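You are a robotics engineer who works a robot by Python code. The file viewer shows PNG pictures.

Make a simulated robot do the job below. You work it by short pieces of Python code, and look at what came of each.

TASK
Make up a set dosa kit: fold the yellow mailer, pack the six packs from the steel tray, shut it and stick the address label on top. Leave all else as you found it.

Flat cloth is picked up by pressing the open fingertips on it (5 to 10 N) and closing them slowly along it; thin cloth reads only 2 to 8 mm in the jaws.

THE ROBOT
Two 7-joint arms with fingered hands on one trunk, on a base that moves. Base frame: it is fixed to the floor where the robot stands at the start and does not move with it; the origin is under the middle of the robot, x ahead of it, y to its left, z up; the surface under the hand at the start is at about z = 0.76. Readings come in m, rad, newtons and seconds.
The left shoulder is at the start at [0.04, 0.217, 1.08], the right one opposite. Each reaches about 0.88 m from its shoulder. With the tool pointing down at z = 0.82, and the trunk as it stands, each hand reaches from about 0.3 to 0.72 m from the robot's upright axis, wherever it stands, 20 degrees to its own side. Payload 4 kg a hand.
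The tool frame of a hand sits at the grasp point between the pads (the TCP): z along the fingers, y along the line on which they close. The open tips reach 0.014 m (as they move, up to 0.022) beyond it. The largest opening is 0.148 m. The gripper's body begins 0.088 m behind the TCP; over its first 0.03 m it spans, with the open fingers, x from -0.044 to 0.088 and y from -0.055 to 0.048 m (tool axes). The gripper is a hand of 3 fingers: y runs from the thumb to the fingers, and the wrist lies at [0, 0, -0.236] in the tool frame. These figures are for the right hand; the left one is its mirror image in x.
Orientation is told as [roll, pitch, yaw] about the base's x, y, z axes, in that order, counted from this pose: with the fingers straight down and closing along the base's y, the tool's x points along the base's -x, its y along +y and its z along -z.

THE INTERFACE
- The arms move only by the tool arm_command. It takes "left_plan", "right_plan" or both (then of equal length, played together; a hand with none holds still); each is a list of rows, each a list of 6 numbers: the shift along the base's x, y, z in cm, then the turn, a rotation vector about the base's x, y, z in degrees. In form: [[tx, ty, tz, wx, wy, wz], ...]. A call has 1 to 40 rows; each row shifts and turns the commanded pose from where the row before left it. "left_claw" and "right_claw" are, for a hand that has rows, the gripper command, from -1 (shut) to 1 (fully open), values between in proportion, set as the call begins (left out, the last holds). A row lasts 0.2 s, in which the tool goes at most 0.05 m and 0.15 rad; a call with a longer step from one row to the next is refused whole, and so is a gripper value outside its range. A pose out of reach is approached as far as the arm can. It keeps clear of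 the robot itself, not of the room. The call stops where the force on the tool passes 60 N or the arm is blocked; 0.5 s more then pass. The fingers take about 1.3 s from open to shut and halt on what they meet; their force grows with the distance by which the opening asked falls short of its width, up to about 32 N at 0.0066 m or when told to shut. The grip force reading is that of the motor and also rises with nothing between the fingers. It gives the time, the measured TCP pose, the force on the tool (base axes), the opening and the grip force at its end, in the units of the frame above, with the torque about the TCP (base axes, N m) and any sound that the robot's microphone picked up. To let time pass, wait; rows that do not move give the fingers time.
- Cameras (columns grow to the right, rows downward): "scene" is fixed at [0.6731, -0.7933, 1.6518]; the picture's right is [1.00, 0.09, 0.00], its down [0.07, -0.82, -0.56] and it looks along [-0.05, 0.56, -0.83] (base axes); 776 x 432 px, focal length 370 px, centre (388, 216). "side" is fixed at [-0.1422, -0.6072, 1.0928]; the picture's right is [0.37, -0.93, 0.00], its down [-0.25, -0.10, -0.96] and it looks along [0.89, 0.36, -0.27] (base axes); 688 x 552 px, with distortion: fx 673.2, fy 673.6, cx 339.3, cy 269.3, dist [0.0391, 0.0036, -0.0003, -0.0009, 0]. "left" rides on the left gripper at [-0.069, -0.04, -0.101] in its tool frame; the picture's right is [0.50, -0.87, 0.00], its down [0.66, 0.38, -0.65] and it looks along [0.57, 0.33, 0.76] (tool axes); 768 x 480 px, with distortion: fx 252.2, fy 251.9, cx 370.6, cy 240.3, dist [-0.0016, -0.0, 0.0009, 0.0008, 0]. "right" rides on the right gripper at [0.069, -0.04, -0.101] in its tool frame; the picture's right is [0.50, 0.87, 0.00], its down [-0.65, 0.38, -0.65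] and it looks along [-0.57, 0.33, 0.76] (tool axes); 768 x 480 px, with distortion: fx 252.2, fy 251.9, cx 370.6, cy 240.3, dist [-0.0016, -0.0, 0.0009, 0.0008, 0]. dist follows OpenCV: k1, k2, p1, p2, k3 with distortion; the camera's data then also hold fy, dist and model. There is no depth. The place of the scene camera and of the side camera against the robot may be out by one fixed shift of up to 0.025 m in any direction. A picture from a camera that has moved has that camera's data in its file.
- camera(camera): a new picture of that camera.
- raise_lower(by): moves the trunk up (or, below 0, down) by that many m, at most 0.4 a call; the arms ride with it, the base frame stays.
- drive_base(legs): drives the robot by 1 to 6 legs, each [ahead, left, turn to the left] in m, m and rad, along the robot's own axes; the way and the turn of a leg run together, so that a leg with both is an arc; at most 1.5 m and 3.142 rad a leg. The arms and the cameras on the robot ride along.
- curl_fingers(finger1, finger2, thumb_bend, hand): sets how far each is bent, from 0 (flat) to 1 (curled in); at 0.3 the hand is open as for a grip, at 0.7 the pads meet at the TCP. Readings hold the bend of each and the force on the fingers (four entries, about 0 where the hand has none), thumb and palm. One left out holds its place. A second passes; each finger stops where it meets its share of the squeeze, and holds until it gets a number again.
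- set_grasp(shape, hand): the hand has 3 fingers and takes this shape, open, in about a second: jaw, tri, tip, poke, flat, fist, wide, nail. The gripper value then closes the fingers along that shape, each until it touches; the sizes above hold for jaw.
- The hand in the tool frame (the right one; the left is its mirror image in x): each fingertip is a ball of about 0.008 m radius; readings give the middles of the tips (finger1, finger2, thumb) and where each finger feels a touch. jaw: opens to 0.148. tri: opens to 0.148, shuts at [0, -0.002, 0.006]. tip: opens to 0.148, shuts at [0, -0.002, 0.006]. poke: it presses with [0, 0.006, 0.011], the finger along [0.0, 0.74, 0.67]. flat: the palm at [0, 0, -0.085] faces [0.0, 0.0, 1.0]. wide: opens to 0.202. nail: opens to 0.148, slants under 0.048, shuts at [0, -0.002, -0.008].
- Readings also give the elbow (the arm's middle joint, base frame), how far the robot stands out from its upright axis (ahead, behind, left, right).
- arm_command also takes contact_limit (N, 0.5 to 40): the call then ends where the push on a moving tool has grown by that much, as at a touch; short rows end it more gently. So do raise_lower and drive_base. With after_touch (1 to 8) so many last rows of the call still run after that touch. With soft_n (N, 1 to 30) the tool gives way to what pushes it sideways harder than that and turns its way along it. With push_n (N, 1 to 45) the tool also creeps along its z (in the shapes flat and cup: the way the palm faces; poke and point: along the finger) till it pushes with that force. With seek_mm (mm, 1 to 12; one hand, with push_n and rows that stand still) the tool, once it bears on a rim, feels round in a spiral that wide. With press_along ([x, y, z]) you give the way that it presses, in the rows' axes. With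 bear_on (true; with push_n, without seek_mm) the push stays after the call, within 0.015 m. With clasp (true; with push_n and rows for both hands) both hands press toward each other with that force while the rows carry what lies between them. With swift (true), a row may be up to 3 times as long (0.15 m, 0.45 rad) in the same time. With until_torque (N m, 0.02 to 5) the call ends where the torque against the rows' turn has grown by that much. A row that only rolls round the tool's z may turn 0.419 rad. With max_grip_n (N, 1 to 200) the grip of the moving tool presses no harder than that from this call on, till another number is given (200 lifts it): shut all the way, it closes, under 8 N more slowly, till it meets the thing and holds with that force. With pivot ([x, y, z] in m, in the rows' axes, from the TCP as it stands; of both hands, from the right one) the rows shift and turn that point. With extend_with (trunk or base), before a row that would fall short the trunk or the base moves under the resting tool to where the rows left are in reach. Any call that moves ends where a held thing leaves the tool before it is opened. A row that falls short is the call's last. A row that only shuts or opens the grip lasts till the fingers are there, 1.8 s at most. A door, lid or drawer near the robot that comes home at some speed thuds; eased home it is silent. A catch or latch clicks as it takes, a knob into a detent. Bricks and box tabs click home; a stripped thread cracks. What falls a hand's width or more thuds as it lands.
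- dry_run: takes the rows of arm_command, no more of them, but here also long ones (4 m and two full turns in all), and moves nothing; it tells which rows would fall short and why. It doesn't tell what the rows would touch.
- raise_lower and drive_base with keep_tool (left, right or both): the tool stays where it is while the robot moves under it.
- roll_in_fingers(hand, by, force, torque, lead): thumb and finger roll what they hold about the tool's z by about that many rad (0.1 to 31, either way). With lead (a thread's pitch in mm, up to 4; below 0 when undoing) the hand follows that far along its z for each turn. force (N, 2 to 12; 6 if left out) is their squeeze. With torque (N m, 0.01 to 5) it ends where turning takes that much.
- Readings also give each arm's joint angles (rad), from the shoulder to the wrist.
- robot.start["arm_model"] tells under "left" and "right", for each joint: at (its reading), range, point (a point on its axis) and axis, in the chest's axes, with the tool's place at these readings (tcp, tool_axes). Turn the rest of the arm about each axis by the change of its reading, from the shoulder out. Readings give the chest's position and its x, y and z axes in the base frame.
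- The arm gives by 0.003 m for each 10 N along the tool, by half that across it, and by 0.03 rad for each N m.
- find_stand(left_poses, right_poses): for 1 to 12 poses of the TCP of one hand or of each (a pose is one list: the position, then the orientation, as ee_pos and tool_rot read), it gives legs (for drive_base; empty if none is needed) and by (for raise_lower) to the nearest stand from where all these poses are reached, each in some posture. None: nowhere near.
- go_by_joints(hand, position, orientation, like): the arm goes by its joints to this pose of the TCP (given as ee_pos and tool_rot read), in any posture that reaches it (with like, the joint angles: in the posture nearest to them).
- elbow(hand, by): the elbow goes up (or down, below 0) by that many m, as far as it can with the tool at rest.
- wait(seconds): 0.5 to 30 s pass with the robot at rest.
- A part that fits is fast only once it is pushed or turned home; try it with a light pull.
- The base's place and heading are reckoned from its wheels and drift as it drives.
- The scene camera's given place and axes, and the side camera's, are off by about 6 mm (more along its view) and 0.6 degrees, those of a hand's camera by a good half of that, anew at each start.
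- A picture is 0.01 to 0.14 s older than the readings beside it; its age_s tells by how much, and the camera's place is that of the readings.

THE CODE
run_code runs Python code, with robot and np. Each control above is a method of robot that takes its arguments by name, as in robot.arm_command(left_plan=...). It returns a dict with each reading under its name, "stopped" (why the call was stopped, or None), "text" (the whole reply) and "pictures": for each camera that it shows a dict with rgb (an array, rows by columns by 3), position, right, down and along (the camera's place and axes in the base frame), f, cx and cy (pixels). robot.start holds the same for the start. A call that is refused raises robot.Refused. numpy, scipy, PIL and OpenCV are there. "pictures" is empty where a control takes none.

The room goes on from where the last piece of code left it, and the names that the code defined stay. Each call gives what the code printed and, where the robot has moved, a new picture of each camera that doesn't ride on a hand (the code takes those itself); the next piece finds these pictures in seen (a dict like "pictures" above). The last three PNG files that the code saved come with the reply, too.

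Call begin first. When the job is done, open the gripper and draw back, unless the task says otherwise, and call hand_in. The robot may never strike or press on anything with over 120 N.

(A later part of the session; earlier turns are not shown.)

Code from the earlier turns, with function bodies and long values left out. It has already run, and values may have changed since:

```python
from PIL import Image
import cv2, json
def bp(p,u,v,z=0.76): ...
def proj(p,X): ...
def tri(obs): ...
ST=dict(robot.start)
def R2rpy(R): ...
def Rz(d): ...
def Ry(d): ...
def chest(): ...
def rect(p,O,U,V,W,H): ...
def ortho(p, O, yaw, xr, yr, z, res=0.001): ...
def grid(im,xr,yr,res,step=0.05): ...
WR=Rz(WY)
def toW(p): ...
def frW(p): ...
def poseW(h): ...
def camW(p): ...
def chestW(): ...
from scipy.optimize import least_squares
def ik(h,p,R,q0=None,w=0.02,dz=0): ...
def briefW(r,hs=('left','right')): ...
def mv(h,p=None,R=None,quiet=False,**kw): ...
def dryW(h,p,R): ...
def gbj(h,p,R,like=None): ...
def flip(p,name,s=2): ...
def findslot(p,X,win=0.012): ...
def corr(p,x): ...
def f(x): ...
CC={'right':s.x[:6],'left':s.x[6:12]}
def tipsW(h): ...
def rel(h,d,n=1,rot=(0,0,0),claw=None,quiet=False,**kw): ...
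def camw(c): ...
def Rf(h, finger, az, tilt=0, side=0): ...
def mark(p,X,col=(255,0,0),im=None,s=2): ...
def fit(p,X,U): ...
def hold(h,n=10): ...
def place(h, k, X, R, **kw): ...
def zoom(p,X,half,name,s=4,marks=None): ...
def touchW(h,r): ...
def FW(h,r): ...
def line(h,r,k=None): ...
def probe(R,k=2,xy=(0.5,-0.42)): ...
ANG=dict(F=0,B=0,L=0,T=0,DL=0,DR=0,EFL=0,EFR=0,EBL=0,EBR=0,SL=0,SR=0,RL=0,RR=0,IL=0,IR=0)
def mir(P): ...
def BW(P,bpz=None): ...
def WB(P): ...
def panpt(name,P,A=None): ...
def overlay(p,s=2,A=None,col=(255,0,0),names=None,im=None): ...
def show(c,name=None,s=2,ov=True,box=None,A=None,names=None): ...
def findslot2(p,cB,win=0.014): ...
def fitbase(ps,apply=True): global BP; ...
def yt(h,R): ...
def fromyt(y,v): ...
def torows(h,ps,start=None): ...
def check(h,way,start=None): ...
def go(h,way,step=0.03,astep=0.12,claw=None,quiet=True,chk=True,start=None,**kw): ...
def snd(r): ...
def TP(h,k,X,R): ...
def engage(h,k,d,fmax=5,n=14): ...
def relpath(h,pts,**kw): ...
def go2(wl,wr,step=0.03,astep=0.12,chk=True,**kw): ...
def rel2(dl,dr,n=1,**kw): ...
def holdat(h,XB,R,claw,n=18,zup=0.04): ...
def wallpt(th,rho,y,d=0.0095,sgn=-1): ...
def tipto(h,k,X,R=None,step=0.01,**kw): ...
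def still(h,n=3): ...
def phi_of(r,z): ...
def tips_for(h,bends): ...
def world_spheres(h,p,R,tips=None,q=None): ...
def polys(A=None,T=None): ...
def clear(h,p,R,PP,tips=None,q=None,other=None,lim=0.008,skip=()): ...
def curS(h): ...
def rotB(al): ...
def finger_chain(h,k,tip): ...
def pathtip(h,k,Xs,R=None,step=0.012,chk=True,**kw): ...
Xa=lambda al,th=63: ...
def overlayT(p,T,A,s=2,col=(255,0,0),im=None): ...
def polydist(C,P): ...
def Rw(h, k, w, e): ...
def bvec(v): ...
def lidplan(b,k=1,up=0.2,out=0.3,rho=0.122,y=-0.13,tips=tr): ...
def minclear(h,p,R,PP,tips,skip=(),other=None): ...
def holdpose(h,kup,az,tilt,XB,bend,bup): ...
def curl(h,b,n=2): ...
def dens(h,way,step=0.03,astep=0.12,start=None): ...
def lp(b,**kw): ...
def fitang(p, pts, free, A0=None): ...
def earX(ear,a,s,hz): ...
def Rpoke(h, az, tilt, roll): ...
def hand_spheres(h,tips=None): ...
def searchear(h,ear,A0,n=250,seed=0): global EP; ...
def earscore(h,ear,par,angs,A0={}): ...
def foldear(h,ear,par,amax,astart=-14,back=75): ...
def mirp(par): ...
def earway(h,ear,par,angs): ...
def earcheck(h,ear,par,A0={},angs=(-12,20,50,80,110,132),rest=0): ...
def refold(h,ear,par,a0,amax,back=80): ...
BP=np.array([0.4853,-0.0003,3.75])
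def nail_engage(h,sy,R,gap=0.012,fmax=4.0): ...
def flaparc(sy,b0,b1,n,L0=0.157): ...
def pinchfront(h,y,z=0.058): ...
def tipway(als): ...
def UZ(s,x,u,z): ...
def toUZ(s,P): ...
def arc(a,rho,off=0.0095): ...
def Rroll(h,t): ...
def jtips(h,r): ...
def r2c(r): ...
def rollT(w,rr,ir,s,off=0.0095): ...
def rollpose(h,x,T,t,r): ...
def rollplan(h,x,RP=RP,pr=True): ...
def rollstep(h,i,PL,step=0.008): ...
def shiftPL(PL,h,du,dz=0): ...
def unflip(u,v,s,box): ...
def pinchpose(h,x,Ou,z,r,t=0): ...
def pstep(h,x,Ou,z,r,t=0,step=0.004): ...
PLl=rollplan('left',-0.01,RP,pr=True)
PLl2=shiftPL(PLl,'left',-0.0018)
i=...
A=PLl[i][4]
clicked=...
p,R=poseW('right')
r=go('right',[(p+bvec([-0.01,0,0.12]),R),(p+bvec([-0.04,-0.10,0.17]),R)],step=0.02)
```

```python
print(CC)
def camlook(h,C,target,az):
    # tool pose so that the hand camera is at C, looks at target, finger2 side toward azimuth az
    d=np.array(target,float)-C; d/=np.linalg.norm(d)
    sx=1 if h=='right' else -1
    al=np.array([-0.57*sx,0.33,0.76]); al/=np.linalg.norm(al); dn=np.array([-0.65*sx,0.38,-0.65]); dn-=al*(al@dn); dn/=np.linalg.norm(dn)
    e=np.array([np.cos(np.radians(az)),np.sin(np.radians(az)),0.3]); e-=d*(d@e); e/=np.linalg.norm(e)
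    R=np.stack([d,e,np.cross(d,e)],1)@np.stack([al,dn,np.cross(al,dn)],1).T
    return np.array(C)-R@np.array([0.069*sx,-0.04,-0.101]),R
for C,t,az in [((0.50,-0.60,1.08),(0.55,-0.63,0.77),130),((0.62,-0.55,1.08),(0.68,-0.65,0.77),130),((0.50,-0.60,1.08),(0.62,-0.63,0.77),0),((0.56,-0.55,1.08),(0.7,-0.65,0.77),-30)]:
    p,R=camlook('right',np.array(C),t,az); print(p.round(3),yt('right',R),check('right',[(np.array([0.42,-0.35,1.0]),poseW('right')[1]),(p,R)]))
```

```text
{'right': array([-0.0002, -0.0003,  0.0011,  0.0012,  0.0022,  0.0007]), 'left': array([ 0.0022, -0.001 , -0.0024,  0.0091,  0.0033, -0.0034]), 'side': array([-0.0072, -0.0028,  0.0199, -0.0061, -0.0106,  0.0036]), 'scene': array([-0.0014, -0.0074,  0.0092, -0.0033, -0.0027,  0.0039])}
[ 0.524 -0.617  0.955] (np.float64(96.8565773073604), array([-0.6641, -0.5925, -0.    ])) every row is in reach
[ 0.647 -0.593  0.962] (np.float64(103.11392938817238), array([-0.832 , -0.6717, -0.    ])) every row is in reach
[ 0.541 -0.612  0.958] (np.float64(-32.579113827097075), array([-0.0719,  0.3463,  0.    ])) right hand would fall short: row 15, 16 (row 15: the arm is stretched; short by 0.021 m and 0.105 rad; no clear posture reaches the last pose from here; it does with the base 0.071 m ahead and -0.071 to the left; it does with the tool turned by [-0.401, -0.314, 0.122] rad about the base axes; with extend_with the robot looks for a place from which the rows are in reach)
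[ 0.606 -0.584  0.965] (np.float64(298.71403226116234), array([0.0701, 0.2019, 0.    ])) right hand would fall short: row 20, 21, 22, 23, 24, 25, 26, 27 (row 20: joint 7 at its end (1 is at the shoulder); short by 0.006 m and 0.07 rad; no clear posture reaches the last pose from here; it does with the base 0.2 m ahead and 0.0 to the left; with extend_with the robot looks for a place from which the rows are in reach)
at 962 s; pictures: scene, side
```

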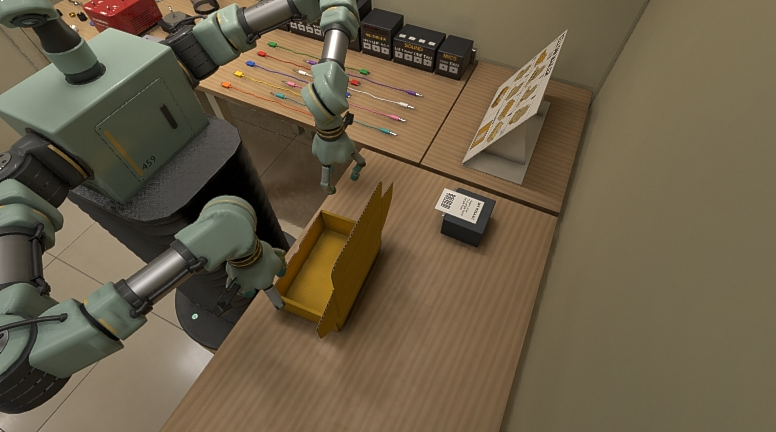

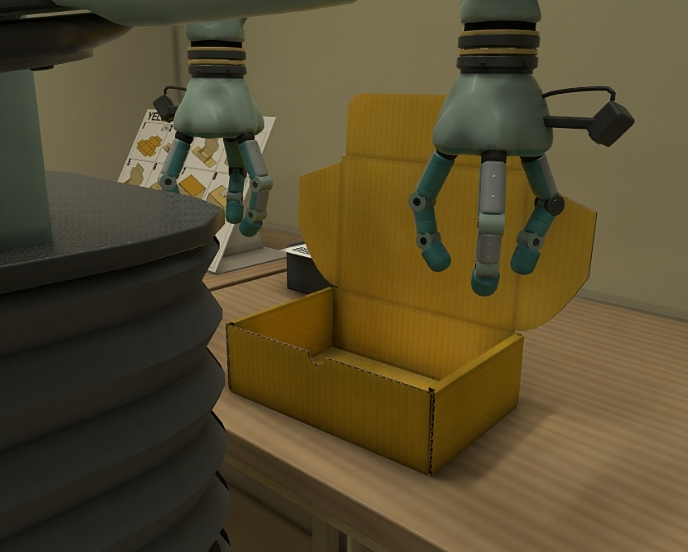

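```python
TV=[]
go('right',[(np.array([0.42,-0.35,1.0]),poseW('right')[1])],claw=1.0,step=0.04)
for k,(C,t,az) in enumerate([((0.50,-0.62,1.06),(0.47,-0.56,0.77),130),((0.66,-0.60,1.06),(0.66,-0.58,0.77),130)]):
    p,R=camlook('right',np.array(C),t,az); print(p.round(3),yt('right',R))
    go('right',[(p,R)],step=0.04); still('right',2)
    TV.append(show('right','t%d.png'%k,ov=False))
Image.fromarray(np.hstack([ortho(p,(0,0),0,(0.38,0.88),(-0.85,-0.48),0.785,res=0.0005) for p in TV])).save('o.png')
```

```text
[ 0.491 -0.599  0.933] (np.float64(98.17292522870707), array([-0.3542, -0.3449, -0.    ]))
[ 0.664 -0.596  0.931] (np.float64(98.1443693340471), array([-0.4898, -0.4451, -0.    ]))
at 970 s; pictures: scene, side, t0.png, t1.png, o.png
```

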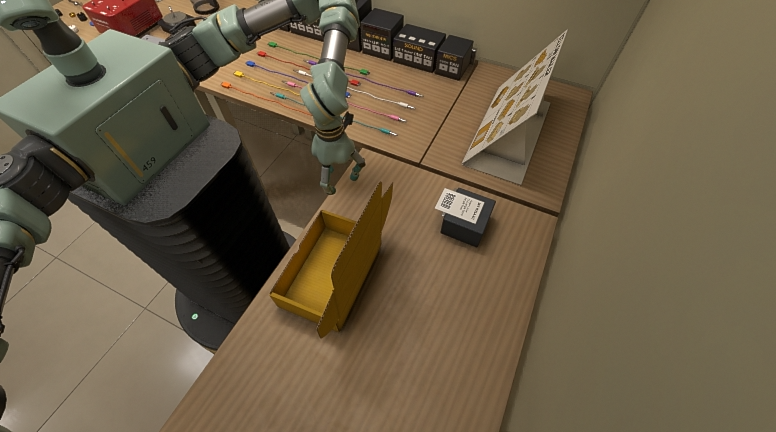

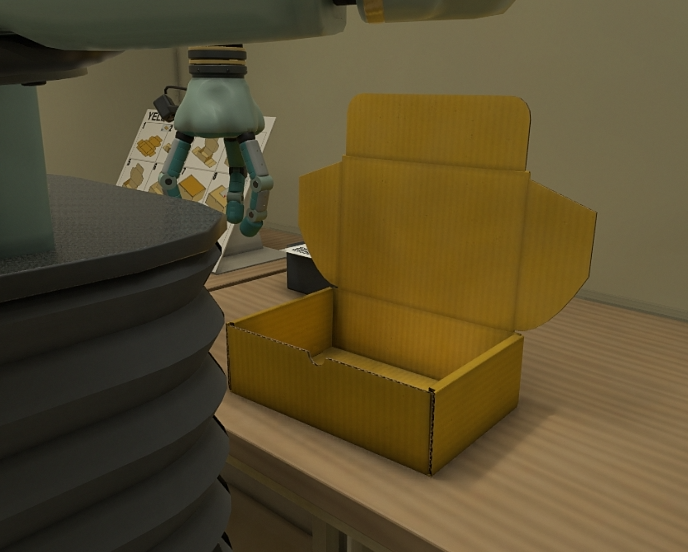

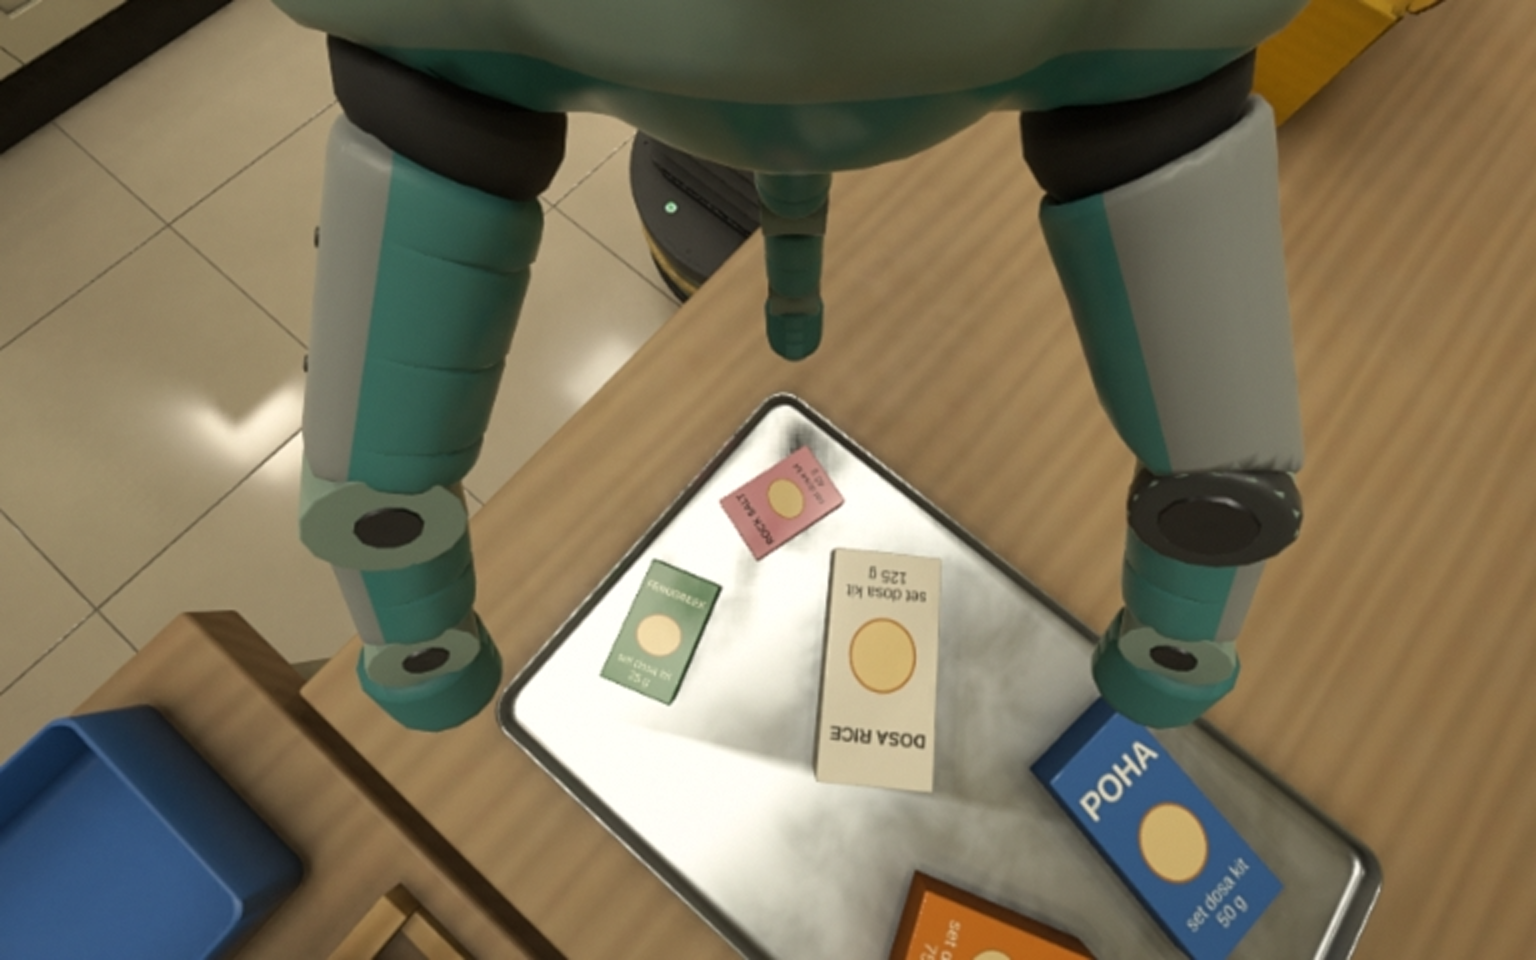

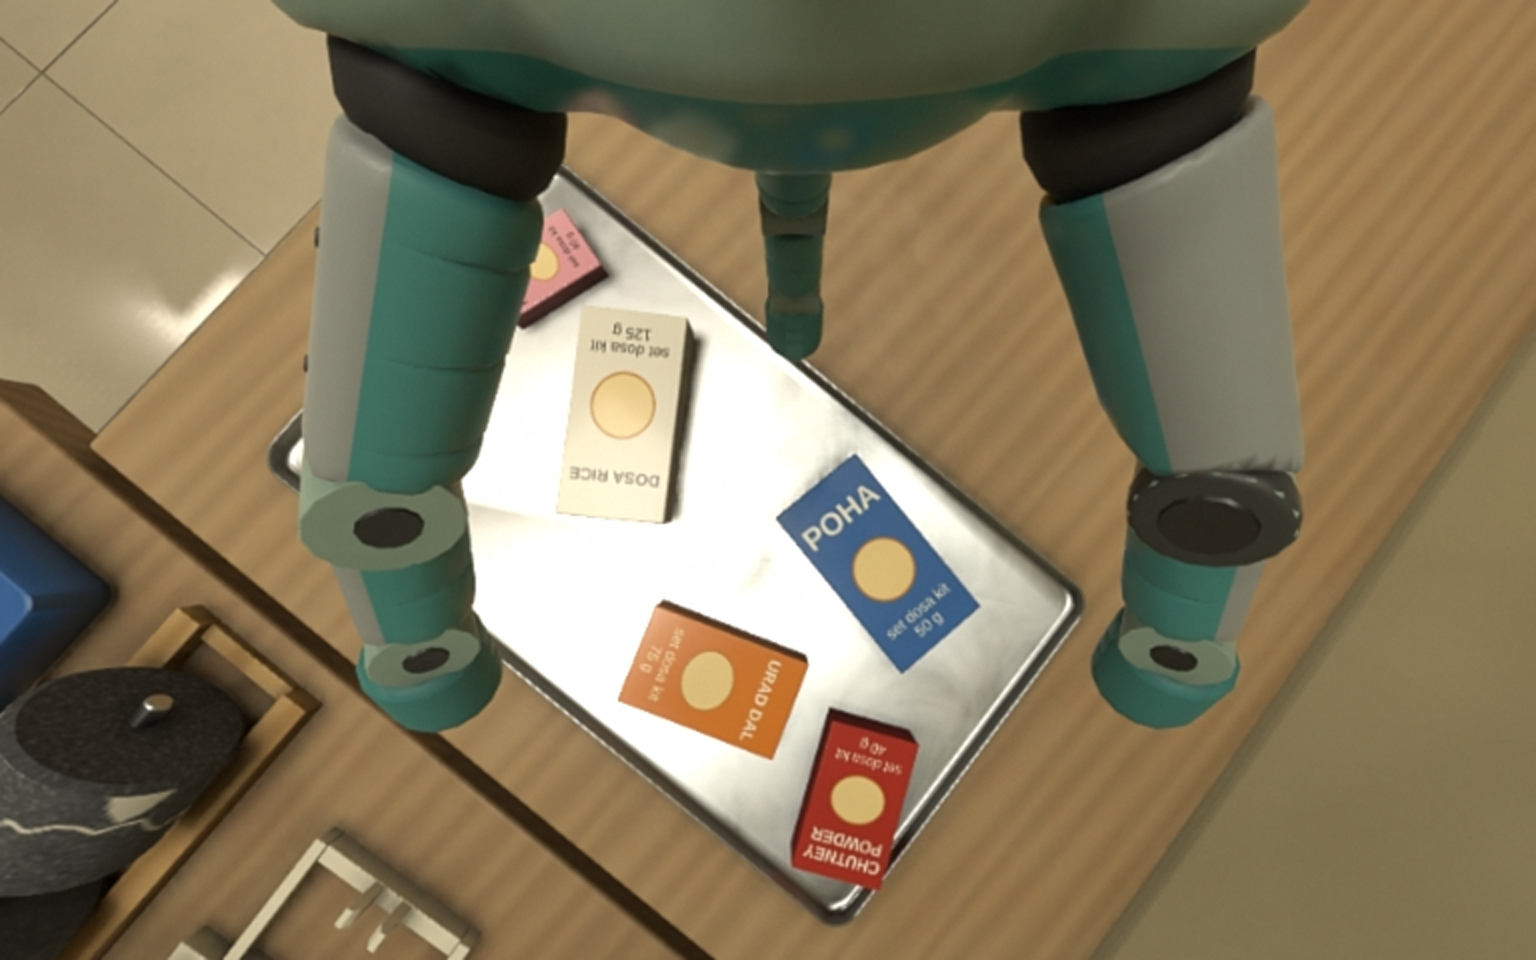

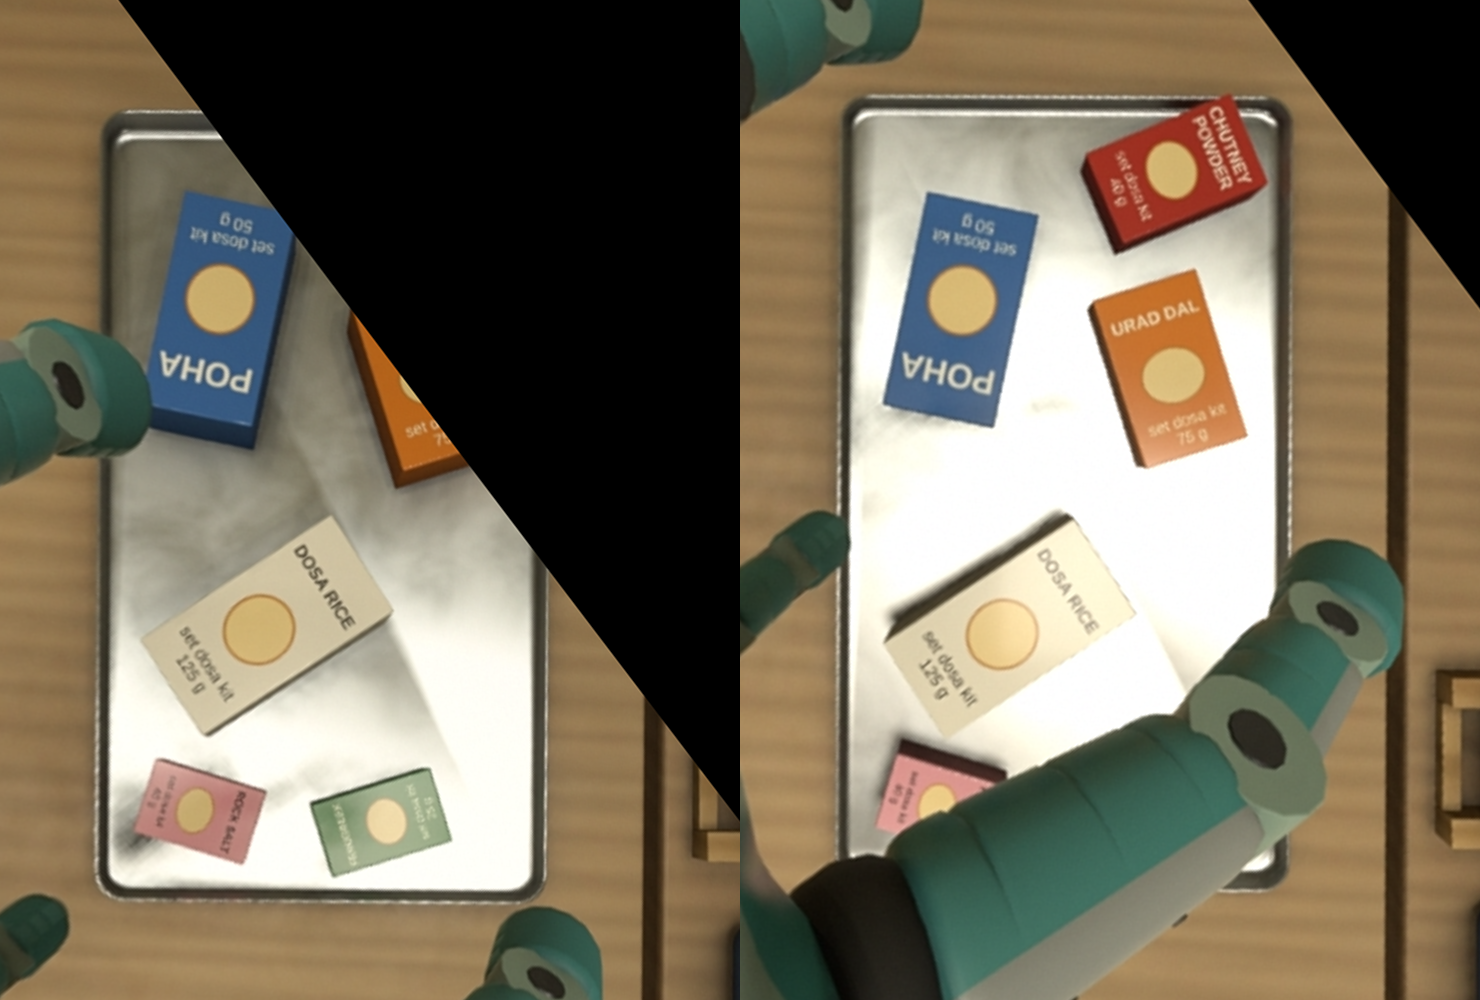

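```python
for k,(C,t,az) in enumerate([((0.70,-0.50,0.99),(0.70,-0.60,0.77),130),((0.52,-0.50,0.99),(0.50,-0.58,0.77),120)]):
    p,R=camlook('right',np.array(C),t,az); print(p.round(3),yt('right',R),(p+np.array(ST['right_fingertips'])@R.T).round(3))
    if min((p+np.array(ST['right_fingertips'])@R.T)[:,2])<0.835: print('low'); p=p+[0,0,0.835-min((p+np.array(ST['right_fingertips'])@R.T)[:,2])]
    go('right',[(p,R)],step=0.04); still('right',2)
    TV.append(show('right','t%d.png'%k,ov=False))
Image.fromarray(np.hstack([ortho(p,(0,0),0,(0.38,0.88),(-0.85,-0.48),0.785,res=0.0005) for p in TV[2:]])).save('o.png')
```

```text
[ 0.704 -0.557  0.875] (np.float64(115.29480076615175), array([-0.8571, -0.5876, -0.    ])) [[ 0.683 -0.617  0.926]
 [ 0.662 -0.546  0.805]
 [ 0.778 -0.52   0.883]]
low
[ 0.513 -0.548  0.871] (np.float64(102.71118656820079), array([-0.8926, -0.3909, -0.    ])) [[ 0.48  -0.607  0.918]
 [ 0.473 -0.524  0.803]
 [ 0.592 -0.528  0.881]]
low
Traceback (most recent call last):
  File "code109", line 4, in <module>
    go('right',[(p,R)],step=0.04); still('right',2)
    ~~^^^^^^^^^^^^^^^^^^^^^^^^^^^
  File "code26", line 31, in go
    if 'every row' not in t: raise Exception(t)
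                             ^^^^^^^^^^^^^^^^^^
Exception: right hand would fall short: row 4 (row 4: joint 3, 5 at its end (1 is at the shoulder); short by 0.035 m and 0.035 rad; another posture of the arm reaches the last pose; with extend_with the robot looks for a place from which the rows are in reach)
at 973 s; pictures: scene, side, t0.png
```

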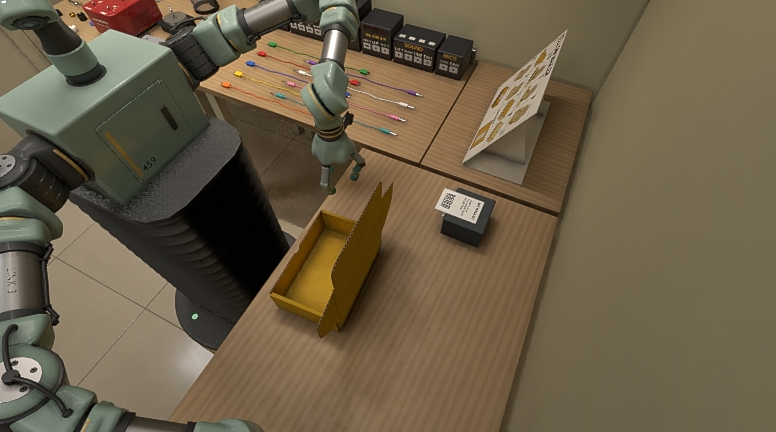

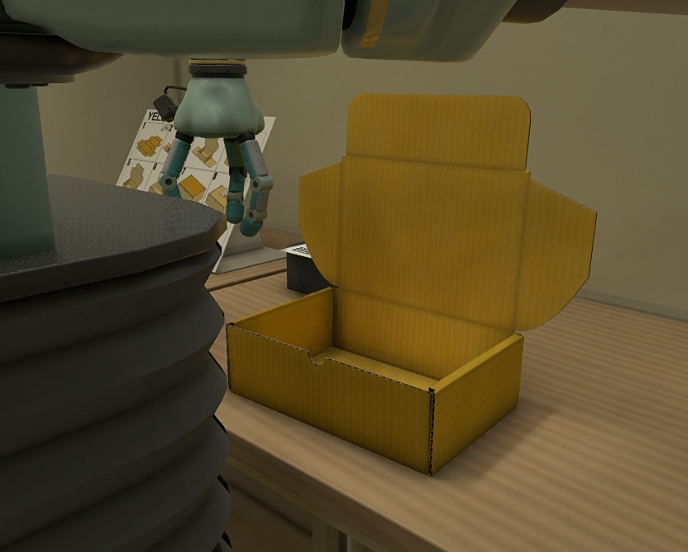

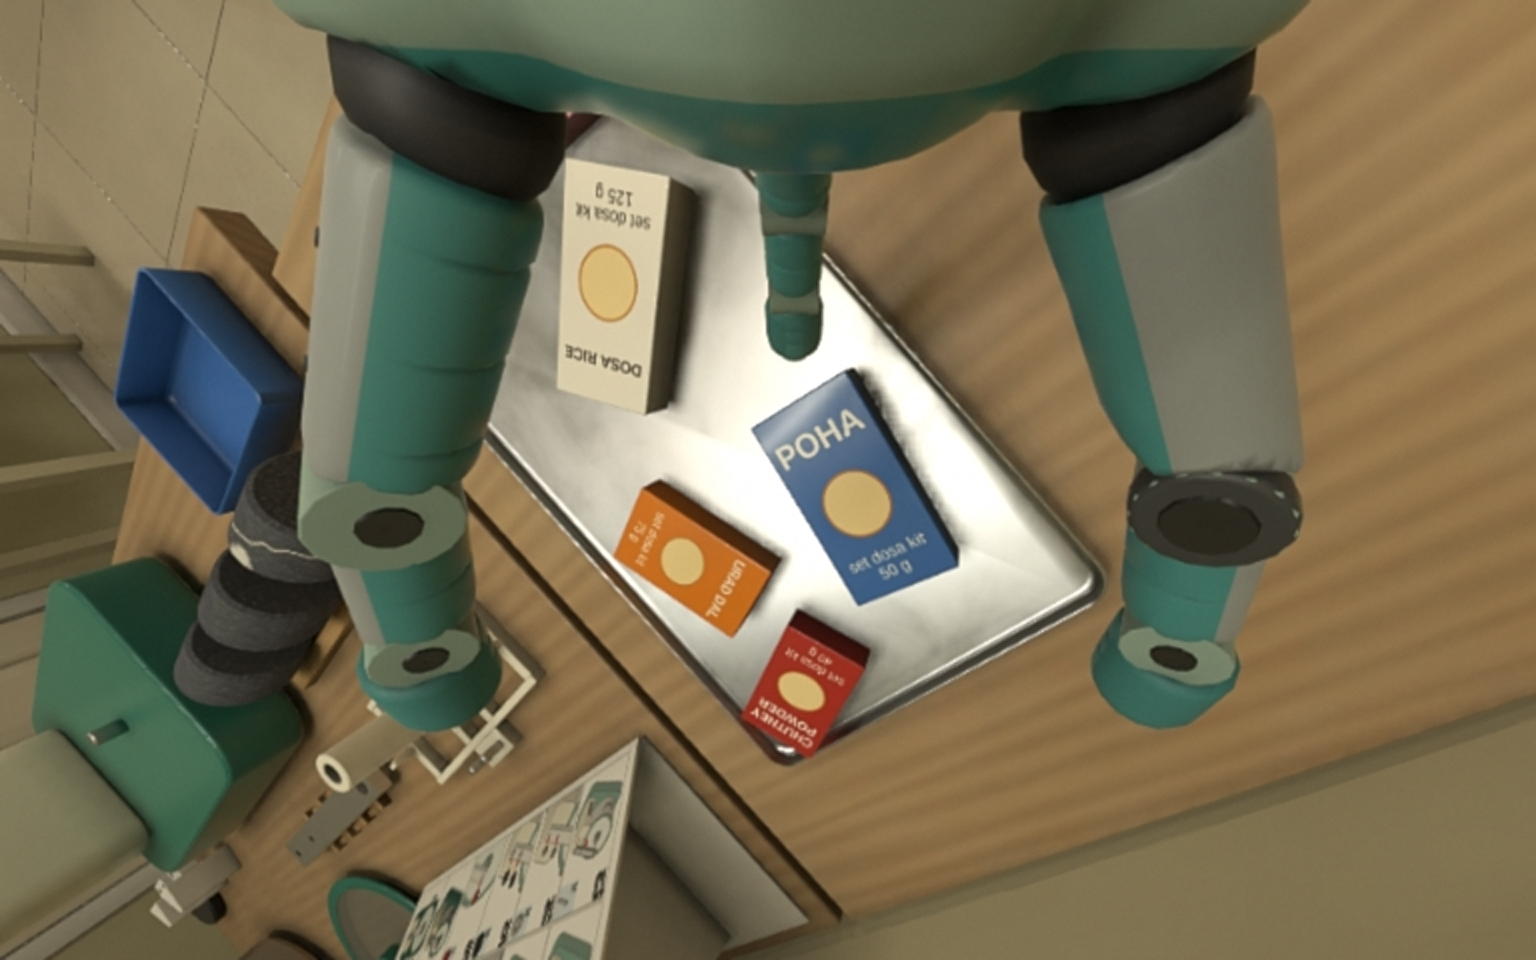

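```python
p,R=camlook('right',np.array((0.56,-0.58,1.02)),(0.49,-0.60,0.77),100); print(p.round(3),yt('right',R),(p+np.array(ST['right_fingertips'])@R.T).round(3))
go('right',[(p,R)],step=0.04); still('right',2)
TV.append(show('right','t3.png',ov=False)); print(len(TV))
def uf(u,v): return unflip(u,v,2,(0,0,768,480))
OBS={'rice':{0:[(834,549),(941,558),(933,792),(817,778)],1:[(583,306),(686,317),(664,522),(557,512)],2:[(567,158),(668,175),(646,413),(557,388)]},
 'poha':{1:[(776,517),(857,454),(980,606),(903,674)],2:[(752,429),(846,370),(954,567),(860,605)],0:[(1047,780),None,(1284,887),None]},
 'urad':{1:[(659,604),(806,664),(772,759),(618,700)],2:[(645,487),(772,571),(733,637),(614,553)],0:[(913,888),None,None,None]},
 'chut':{1:[(828,719),(918,742),(880,890),(792,865)],2:[(790,625),(865,666),(814,758),(742,720)]}}
for n,o in OBS.items():
    print(n)
    for j in range(4):
        X,e=tri([(TV[k],*uf(*v[j])) for k,v in o.items() if v[j]]); print('  ',X.round(4),np.round(e,4))
```

```text
[ 0.527 -0.596  0.897] (np.float64(80.89257096574825), array([-0.763 ,  0.0383,  0.    ])) [[ 0.476 -0.645  0.937]
 [ 0.496 -0.545  0.84 ]
 [ 0.608 -0.61   0.899]]
4
rice
   [ 0.5121 -0.5822  0.7857] [0.0004 0.0006 0.0005]
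   [ 0.5596 -0.5508  0.7873] [0.0007 0.0011 0.0006]
   [ 0.6222 -0.6452  0.7867] [0.0004 0.001  0.0007]
   [ 0.5745 -0.6762  0.787 ] [0.0015 0.0007 0.0012]
poha
   [ 0.6675 -0.6059  0.7823] [0.0011 0.0015 0.0007]
   [ 0.68   -0.5503  0.7814] [0.0005 0.0005]
   [ 0.7847 -0.5735  0.786 ] [0.0007 0.0012 0.0007]
   [ 0.7762 -0.6293  0.7805] [0.0007 0.0007]
urad
   [ 0.6464 -0.6864  0.7737] [0.0018 0.0015 0.001 ]
   [ 0.7323 -0.6593  0.7758] [0.0012 0.0012]
   [ 0.7485 -0.7095  0.7793] [0.001 0.001]
   [ 0.6622 -0.7361  0.7788] [0.0002 0.0002]
chut
   [ 0.7628 -0.6759  0.7739] [0.0025 0.0025]
   [ 0.8062 -0.6531  0.7799] [0.001 0.001]
   [ 0.8409 -0.729   0.7761] [0.0013 0.0013]
   [ 0.7918 -0.7446  0.7833] [0.0022 0.0022]
at 976 s; pictures: scene, side, t3.png
```

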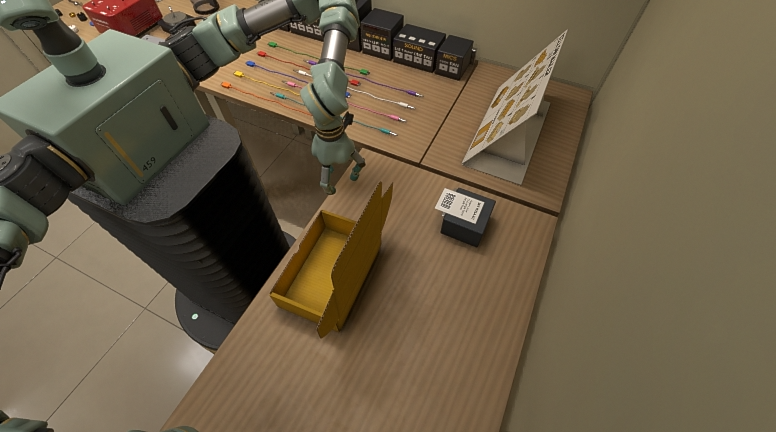

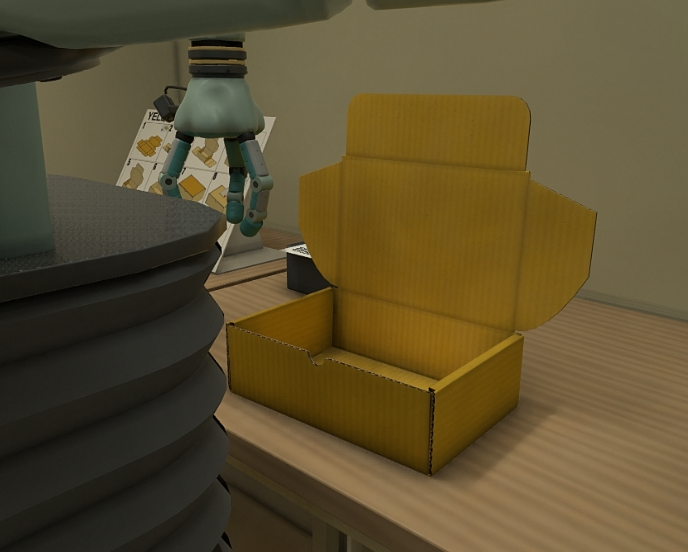

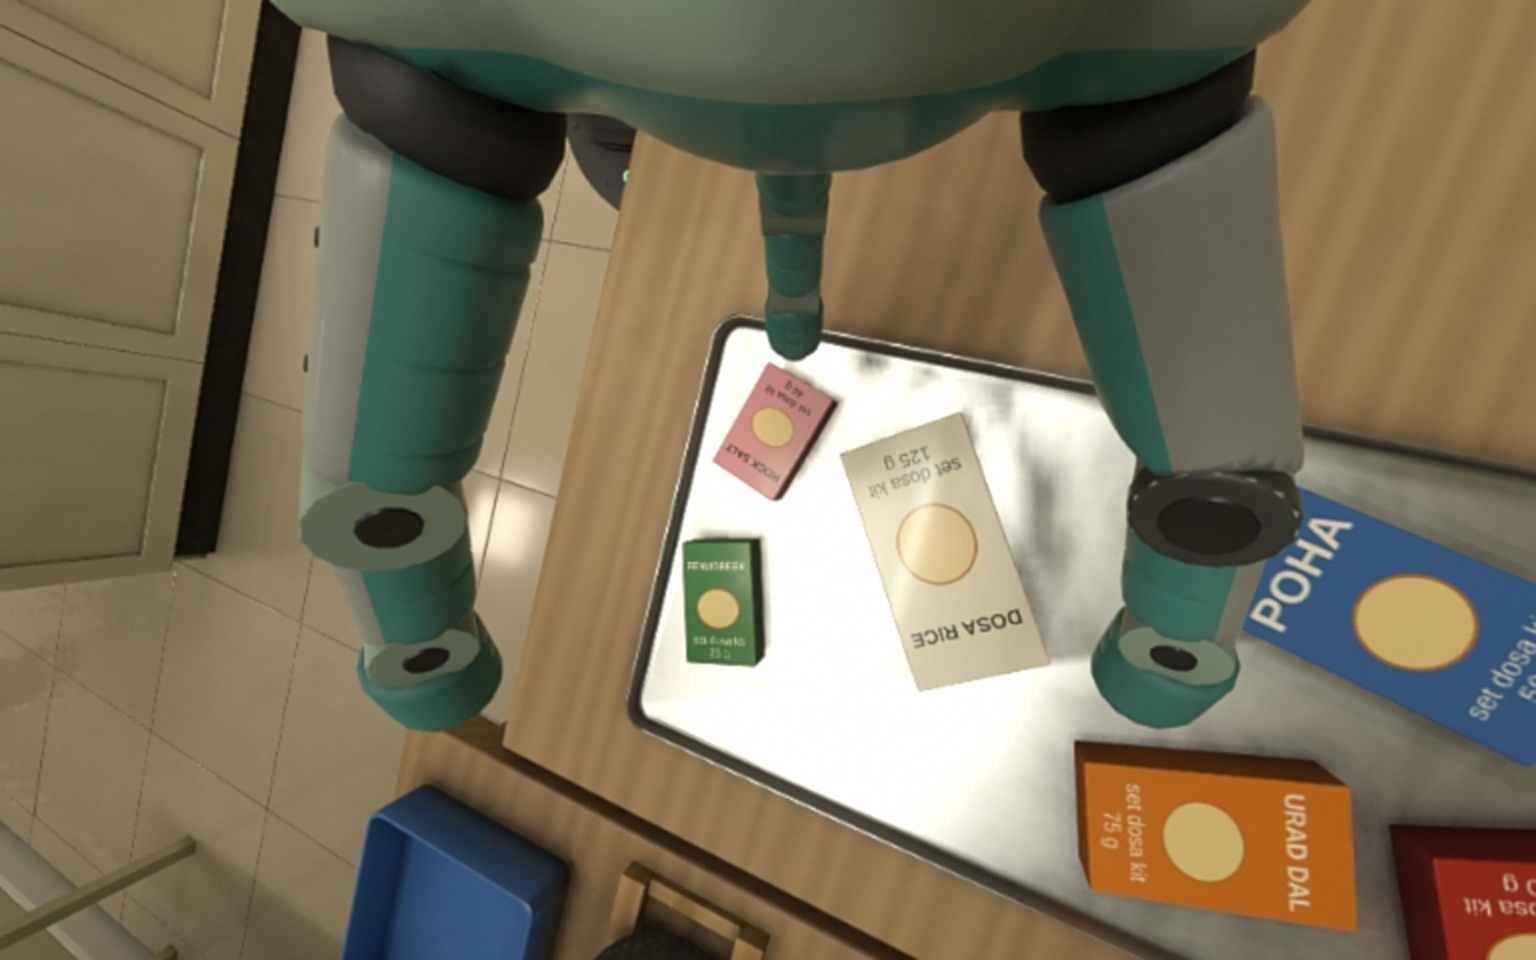

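```python
OBS['rice'][3]=[(840,454),(960,412),(1050,663),(920,691)]
OBS['urad'][3]=[(1088,763),(1350,787),(1357,931),(1090,890)]
OBS['chut'][3]=[(1434,858),None,None,None]
OBS['poha'][3]=[(1246,631),None,None,None]
OBS['salt']={0:[(806,446),(845,500),(759,559),(720,502)],3:[(769,363),(833,400),(776,499),(713,459)],1:[(563,208),(601,266),(518,319),None]}
OBS['fenu']={0:[(654,560),(721,586),(670,704),(600,676)],3:[(683,542),(752,540),(755,666),(687,662)]}
BOT={'rice':[(2,1,(693,192)),(2,2,(669,403)),(1,1,(694,328)),(1,2,(671,520))],'poha':[(0,0,(1031,769)),(2,1,(856,369)),(2,2,(959,558))],
 'urad':[(3,0,(1074,742)),(3,1,(1315,759)),(3,3,(1078,862)),(2,0,(660,480)),(2,1,(781,559))],'chut':[(3,0,(1391,825)),(2,0,(799,609)),(2,1,(870,652)),(1,0,(831,708)),(1,1,(909,728))],
 'salt':[(3,1,(837,404)),(3,2,(782,497)),(1,1,(608,275)),(1,2,(524,327))],'fenu':[(3,1,(762,538)),(3,2,(764,659))]}
names=list(OBS)
def corners(b,z):
    c=np.array([[-1,-1],[-1,1],[1,1],[1,-1]])*[b[3]/2,b[4]/2]
    return np.c_[c@Rz(b[2])[:2,:2].T+b[:2],np.full(4,z)]
x0=[]
for n in names:
    k=[k for k in OBS[n] if all(OBS[n][k])][0]
    C=np.array([bp(TV[k],*uf(*uv),0.783) for uv in OBS[n][k]]); d=C[3]-C[0]
    x0+=[*C.mean(0)[:2],np.degrees(np.arctan2(d[1],d[0])),np.linalg.norm(d),np.linalg.norm(C[1]-C[0]),0.02]
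def res(x):
    zb=x[36]; cams=[corr(TV[k],x[37+6*k:43+6*k]) for k in range(4)]; out=[]
    for i,n in enumerate(names):
        b=x[6*i:6*i+6]; T=corners(b,zb+b[5]); B_=corners(b,zb)
        for k,v in OBS[n].items():
            for j in range(4):
                if v[j]: out+=list((proj(cams[k],T[j:j+1])[0]-uf(*v[j]))/0.6)
        for k,j,uv in BOT[n]: out+=list((proj(cams[k],B_[j:j+1])[0]-uf(*uv))/0.7)
    out+=list((x[37:].reshape(4,6)/[0.0015,0.0015,0.0015,0.006,0.006,0.006]).ravel()); out.append((zb-0.762)/0.001)
    return np.array(out)
s=least_squares(res,np.r_[x0,0.762,np.zeros(24)],x_scale='jac'); print(np.sqrt(np.mean(s.fun**2)),np.abs(s.fun).max(),s.x[36],s.x[37:].reshape(4,6))
PK={n:s.x[6*i:6*i+6].copy() for i,n in enumerate(names)}; ZT=s.x[36]
for n in names: print(n,PK[n].round(4))
```

```text
2.2485635762290817 13.546343466849086 0.763298939603987 [[ 0.0023  0.0012 -0.0029  0.0079 -0.0092 -0.0068]
 [-0.0018 -0.0013 -0.0004  0.0007 -0.0002 -0.0024]
 [ 0.0001 -0.0037  0.0021 -0.0105  0.0018 -0.0033]
 [-0.0001  0.0048  0.0057  0.0249 -0.0071  0.003 ]]
rice [  0.5683  -0.6142 -56.373    0.1125   0.0563   0.024 ]
poha [  0.7285  -0.5894 -11.7129   0.1039   0.0546   0.0293]
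urad [  0.6984  -0.6966 -72.1294   0.0545   0.0892   0.0166]
chut [  0.8005  -0.6993 -66.5978   0.0803   0.0492   0.0168]
salt [   0.4751   -0.5797 -106.5488    0.0568    0.0385    0.0137]
fenu [  0.4695  -0.6734 -73.2122   0.0644   0.0388   0.0132]
at 976 s; pictures: none, as the robot has not moved
```

```python
def labels():
    L=[]
    for n in names:
        for k,v in OBS[n].items():
            for j in range(4):
                if v[j]: L.append((n,k,j,'top'))
        for k,j,uv in BOT[n]: L.append((n,k,j,'bot'))
    return L
s=least_squares(res,s.x,x_scale='jac',loss='soft_l1',f_scale=1.0)
L=labels(); E=s.fun[:2*len(L)].reshape(-1,2)
for l,e in zip(L,E):
    if np.abs(e).max()>2.5: print(l,(e*0.6).round(1))
print(s.x[36],s.x[37:].reshape(4,6))
PK={n:s.x[6*i:6*i+6].copy() for i,n in enumerate(names)}; ZT=s.x[36]
for n in names: print(n,PK[n].round(4))
def drawpk(p,PK,zb=None,s_=2,flip_=True,name='o.png',box=None):
    im=cv2.resize(p['rgb'],None,fx=s_,fy=s_,interpolation=cv2.INTER_CUBIC)
    for n,b in PK.items():
        z0=(ZT if zb is None else zb) if len(b)<7 else b[6]
        T=corners(b,z0+b[5]);B_=corners(b,z0)
        for a,c in [(T[j],T[(j+1)%4]) for j in range(4)]+[(T[j],B_[j]) for j in range(4)]:
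            if min((a-p['position'])@p['along'],(c-p['position'])@p['along'])<0.02: continue
            uv=(proj(p,np.array([a,c]))+.5)*s_-.5
            if np.abs(uv).max()<8000: cv2.line(im,tuple(int(round(x*8)) for x in uv[0]),tuple(int(round(x*8)) for x in uv[1]),(0,255,255),1,cv2.LINE_AA,3)
    if p['name'] in('left','right'): im=im[::-1,::-1]
    if box: im=im[box[1]:box[3],box[0]:box[2]]
    Image.fromarray(np.ascontiguousarray(im)).save(name)
drawpk(corr(TV[3],s.x[55:61]),PK,name='a.png'); drawpk(corr(TV[2],s.x[49:55]),PK,name='b.png',s_=3,box=(700,150,1700,1200))
```

```text
('rice', 2, 2, 'bot') [ 0.4 -1.6]
('poha', 2, 2, 'top') [-2.4 -0.1]
('poha', 0, 0, 'top') [-1.8 -1.2]
('poha', 3, 0, 'top') [21.4 11.6]
('poha', 2, 2, 'bot') [-0.   3.6]
('urad', 0, 0, 'top') [-5.6 -0.3]
('urad', 3, 0, 'top') [1.5 0.3]
('chut', 1, 0, 'top') [-2.5 -0.1]
('chut', 2, 1, 'bot') [-0.4  1.5]
('salt', 1, 2, 'top') [ 1.7 -0.3]
0.762187408809466 [[ 0.0001  0.0006 -0.0013  0.0021  0.0029  0.0001]
 [-0.0007 -0.     -0.0002  0.0025 -0.0026 -0.0006]
 [-0.0002 -0.      0.001  -0.0018 -0.0002 -0.0011]
 [ 0.0001 -0.0002  0.0014 -0.0004 -0.0048  0.001 ]]
rice [  0.5674  -0.6137 -56.5573   0.1135   0.0568   0.0231]
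poha [  0.7284  -0.5894 -12.0279   0.1091   0.0566   0.0209]
urad [  0.6983  -0.6963 -72.6526   0.0546   0.0896   0.0172]
chut [  0.8006  -0.6994 -66.8537   0.0805   0.0489   0.0175]
salt [   0.4731   -0.5787 -106.7441    0.0576    0.0392    0.0127]
fenu [  0.4675  -0.6732 -73.1438   0.0648   0.0394   0.0128]
at 976 s; pictures: a.png, b.png
```

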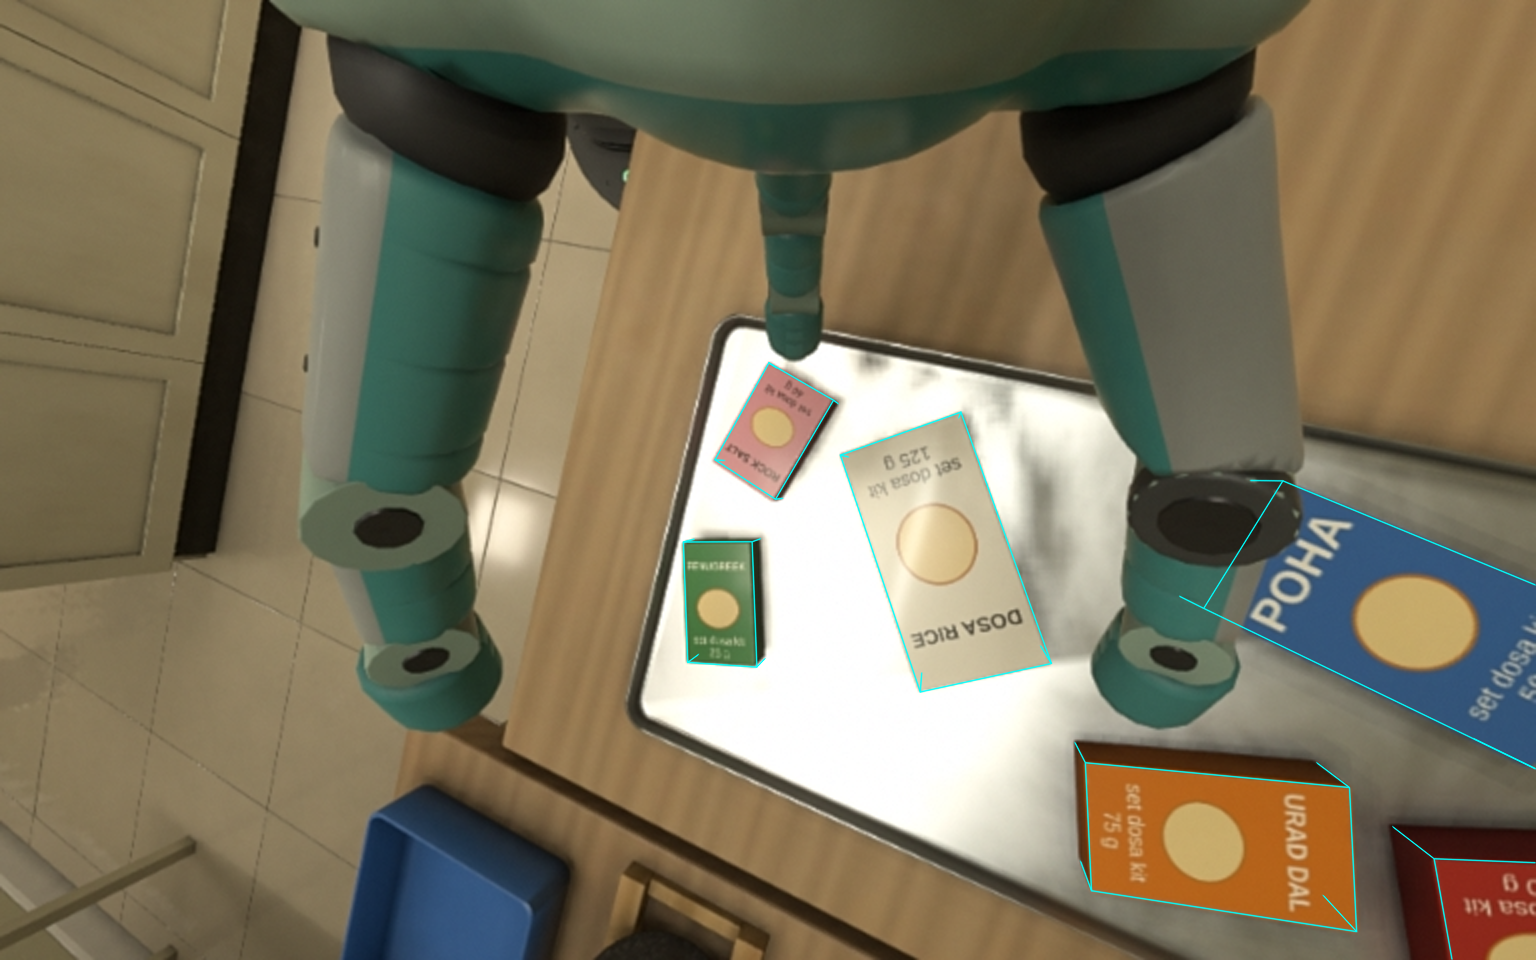

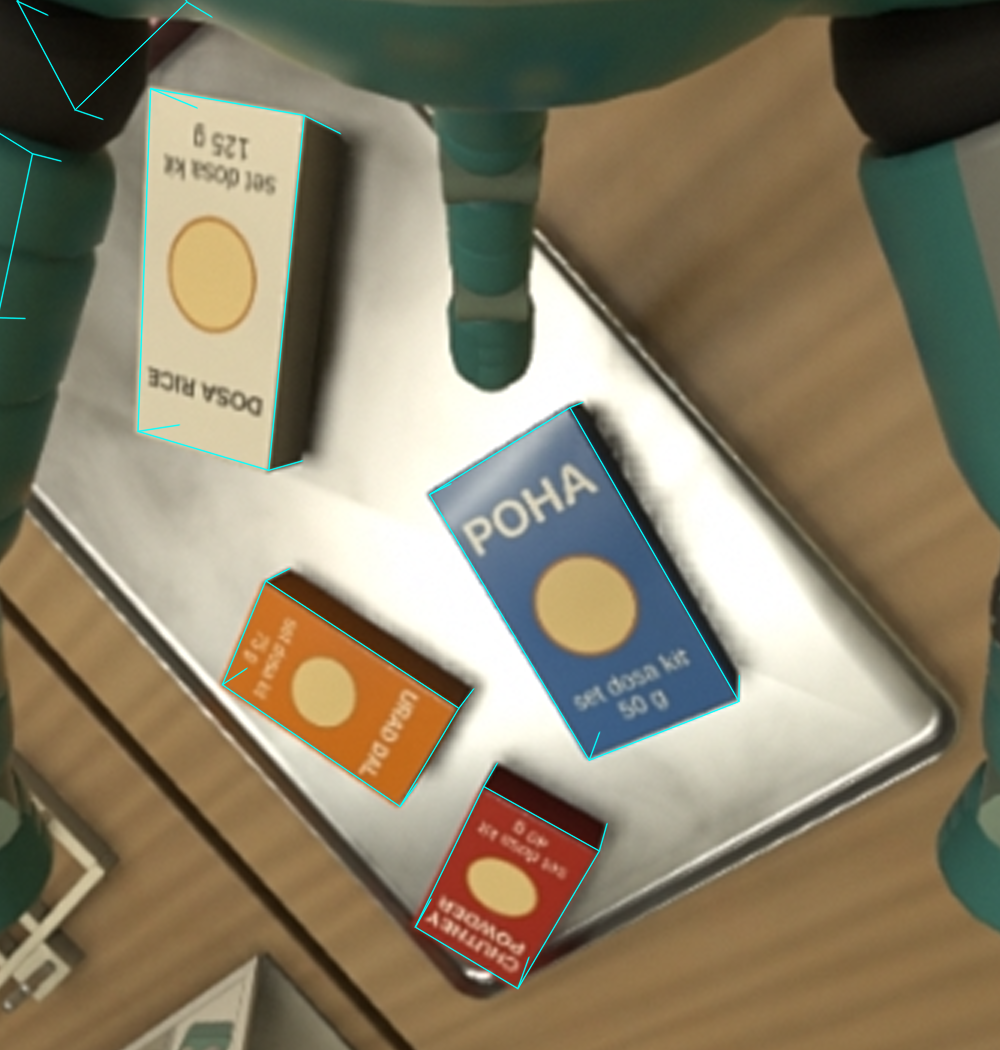

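```python
ps=camw('scene'); pd=camw('side')
print(ST['chest position'],ST['stands out'])
for z in (0.90,0.95,1.0):
    print(z,[bp(ps,u,v,z)[:2].round(3).tolist() for u,v in [(222,121),(238,131),(241,141),(150,221),(130,222),(112,212)]])
print(tri([(ps,241,141),(pd,224,225)]))
Image.fromarray(np.hstack([ortho(ps,(0,0),0,(-0.3,0.45),(-0.4,0.4),z,res=0.001) for z in (0.95,)]+[ortho(ps,(0,0),0,(-0.3,0.45),(-0.4,0.4),0.2,res=0.001)])).save('o.png')
def Rg(az): return Rf('right',2,az)   # thumb toward az
poses=[(np.array([*PK[n][:2],0.777]),Rg(a)) for n,a in [('rice',33.4),('poha',78),('urad',107),('chut',203),('salt',163),('fenu',107)]]+[(BW([0.015,y,z]),Rg(90+BP[2])) for y in(-0.045,0.045) for z in (0.016,0.13)]
for p,R in poses: print(p.round(3),round(yt('right',R)[0]))
r=robot.find_stand(right_poses=[list(map(float,np.r_[frW(p),R2rpy(WR@R)])) for p,R in poses]); print(r['text'])
```

```text
[0.0314, -0.2126, 1.141] [0.615, 0.276, 0.489, 0.658]
0.9 [[-0.01, 0.242], [0.06, 0.228], [0.094, 0.199], [0.065, -0.115], [0.023, -0.138], [-0.04, -0.135]]
0.95 [[0.045, 0.205], [0.11, 0.192], [0.141, 0.165], [0.114, -0.129], [0.075, -0.15], [0.016, -0.147]]
1.0 [[0.099, 0.168], [0.159, 0.156], [0.189, 0.13], [0.163, -0.142], [0.127, -0.162], [0.072, -0.159]]
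(array([0.2869, 0.0445, 1.0249]), [0.06670584274624687, 0.0667058427462471])
[ 0.567 -0.614  0.777] 123
[ 0.728 -0.589  0.777] 168
[ 0.698 -0.696  0.777] 197
[ 0.801 -0.699  0.777] 293
[ 0.473 -0.579  0.777] 253
[ 0.467 -0.673  0.777] 197
[ 0.504 -0.042  0.777] 184
[ 0.504 -0.042  0.891] 184
[0.497 0.048 0.777] 184
[0.497 0.048 0.891] 184
legs: [[0.075, -0.3, 0.0], [0.0, 0.0, 1.047]]
by: -0.1
at 976 s; pictures: scene, side, o.png
```

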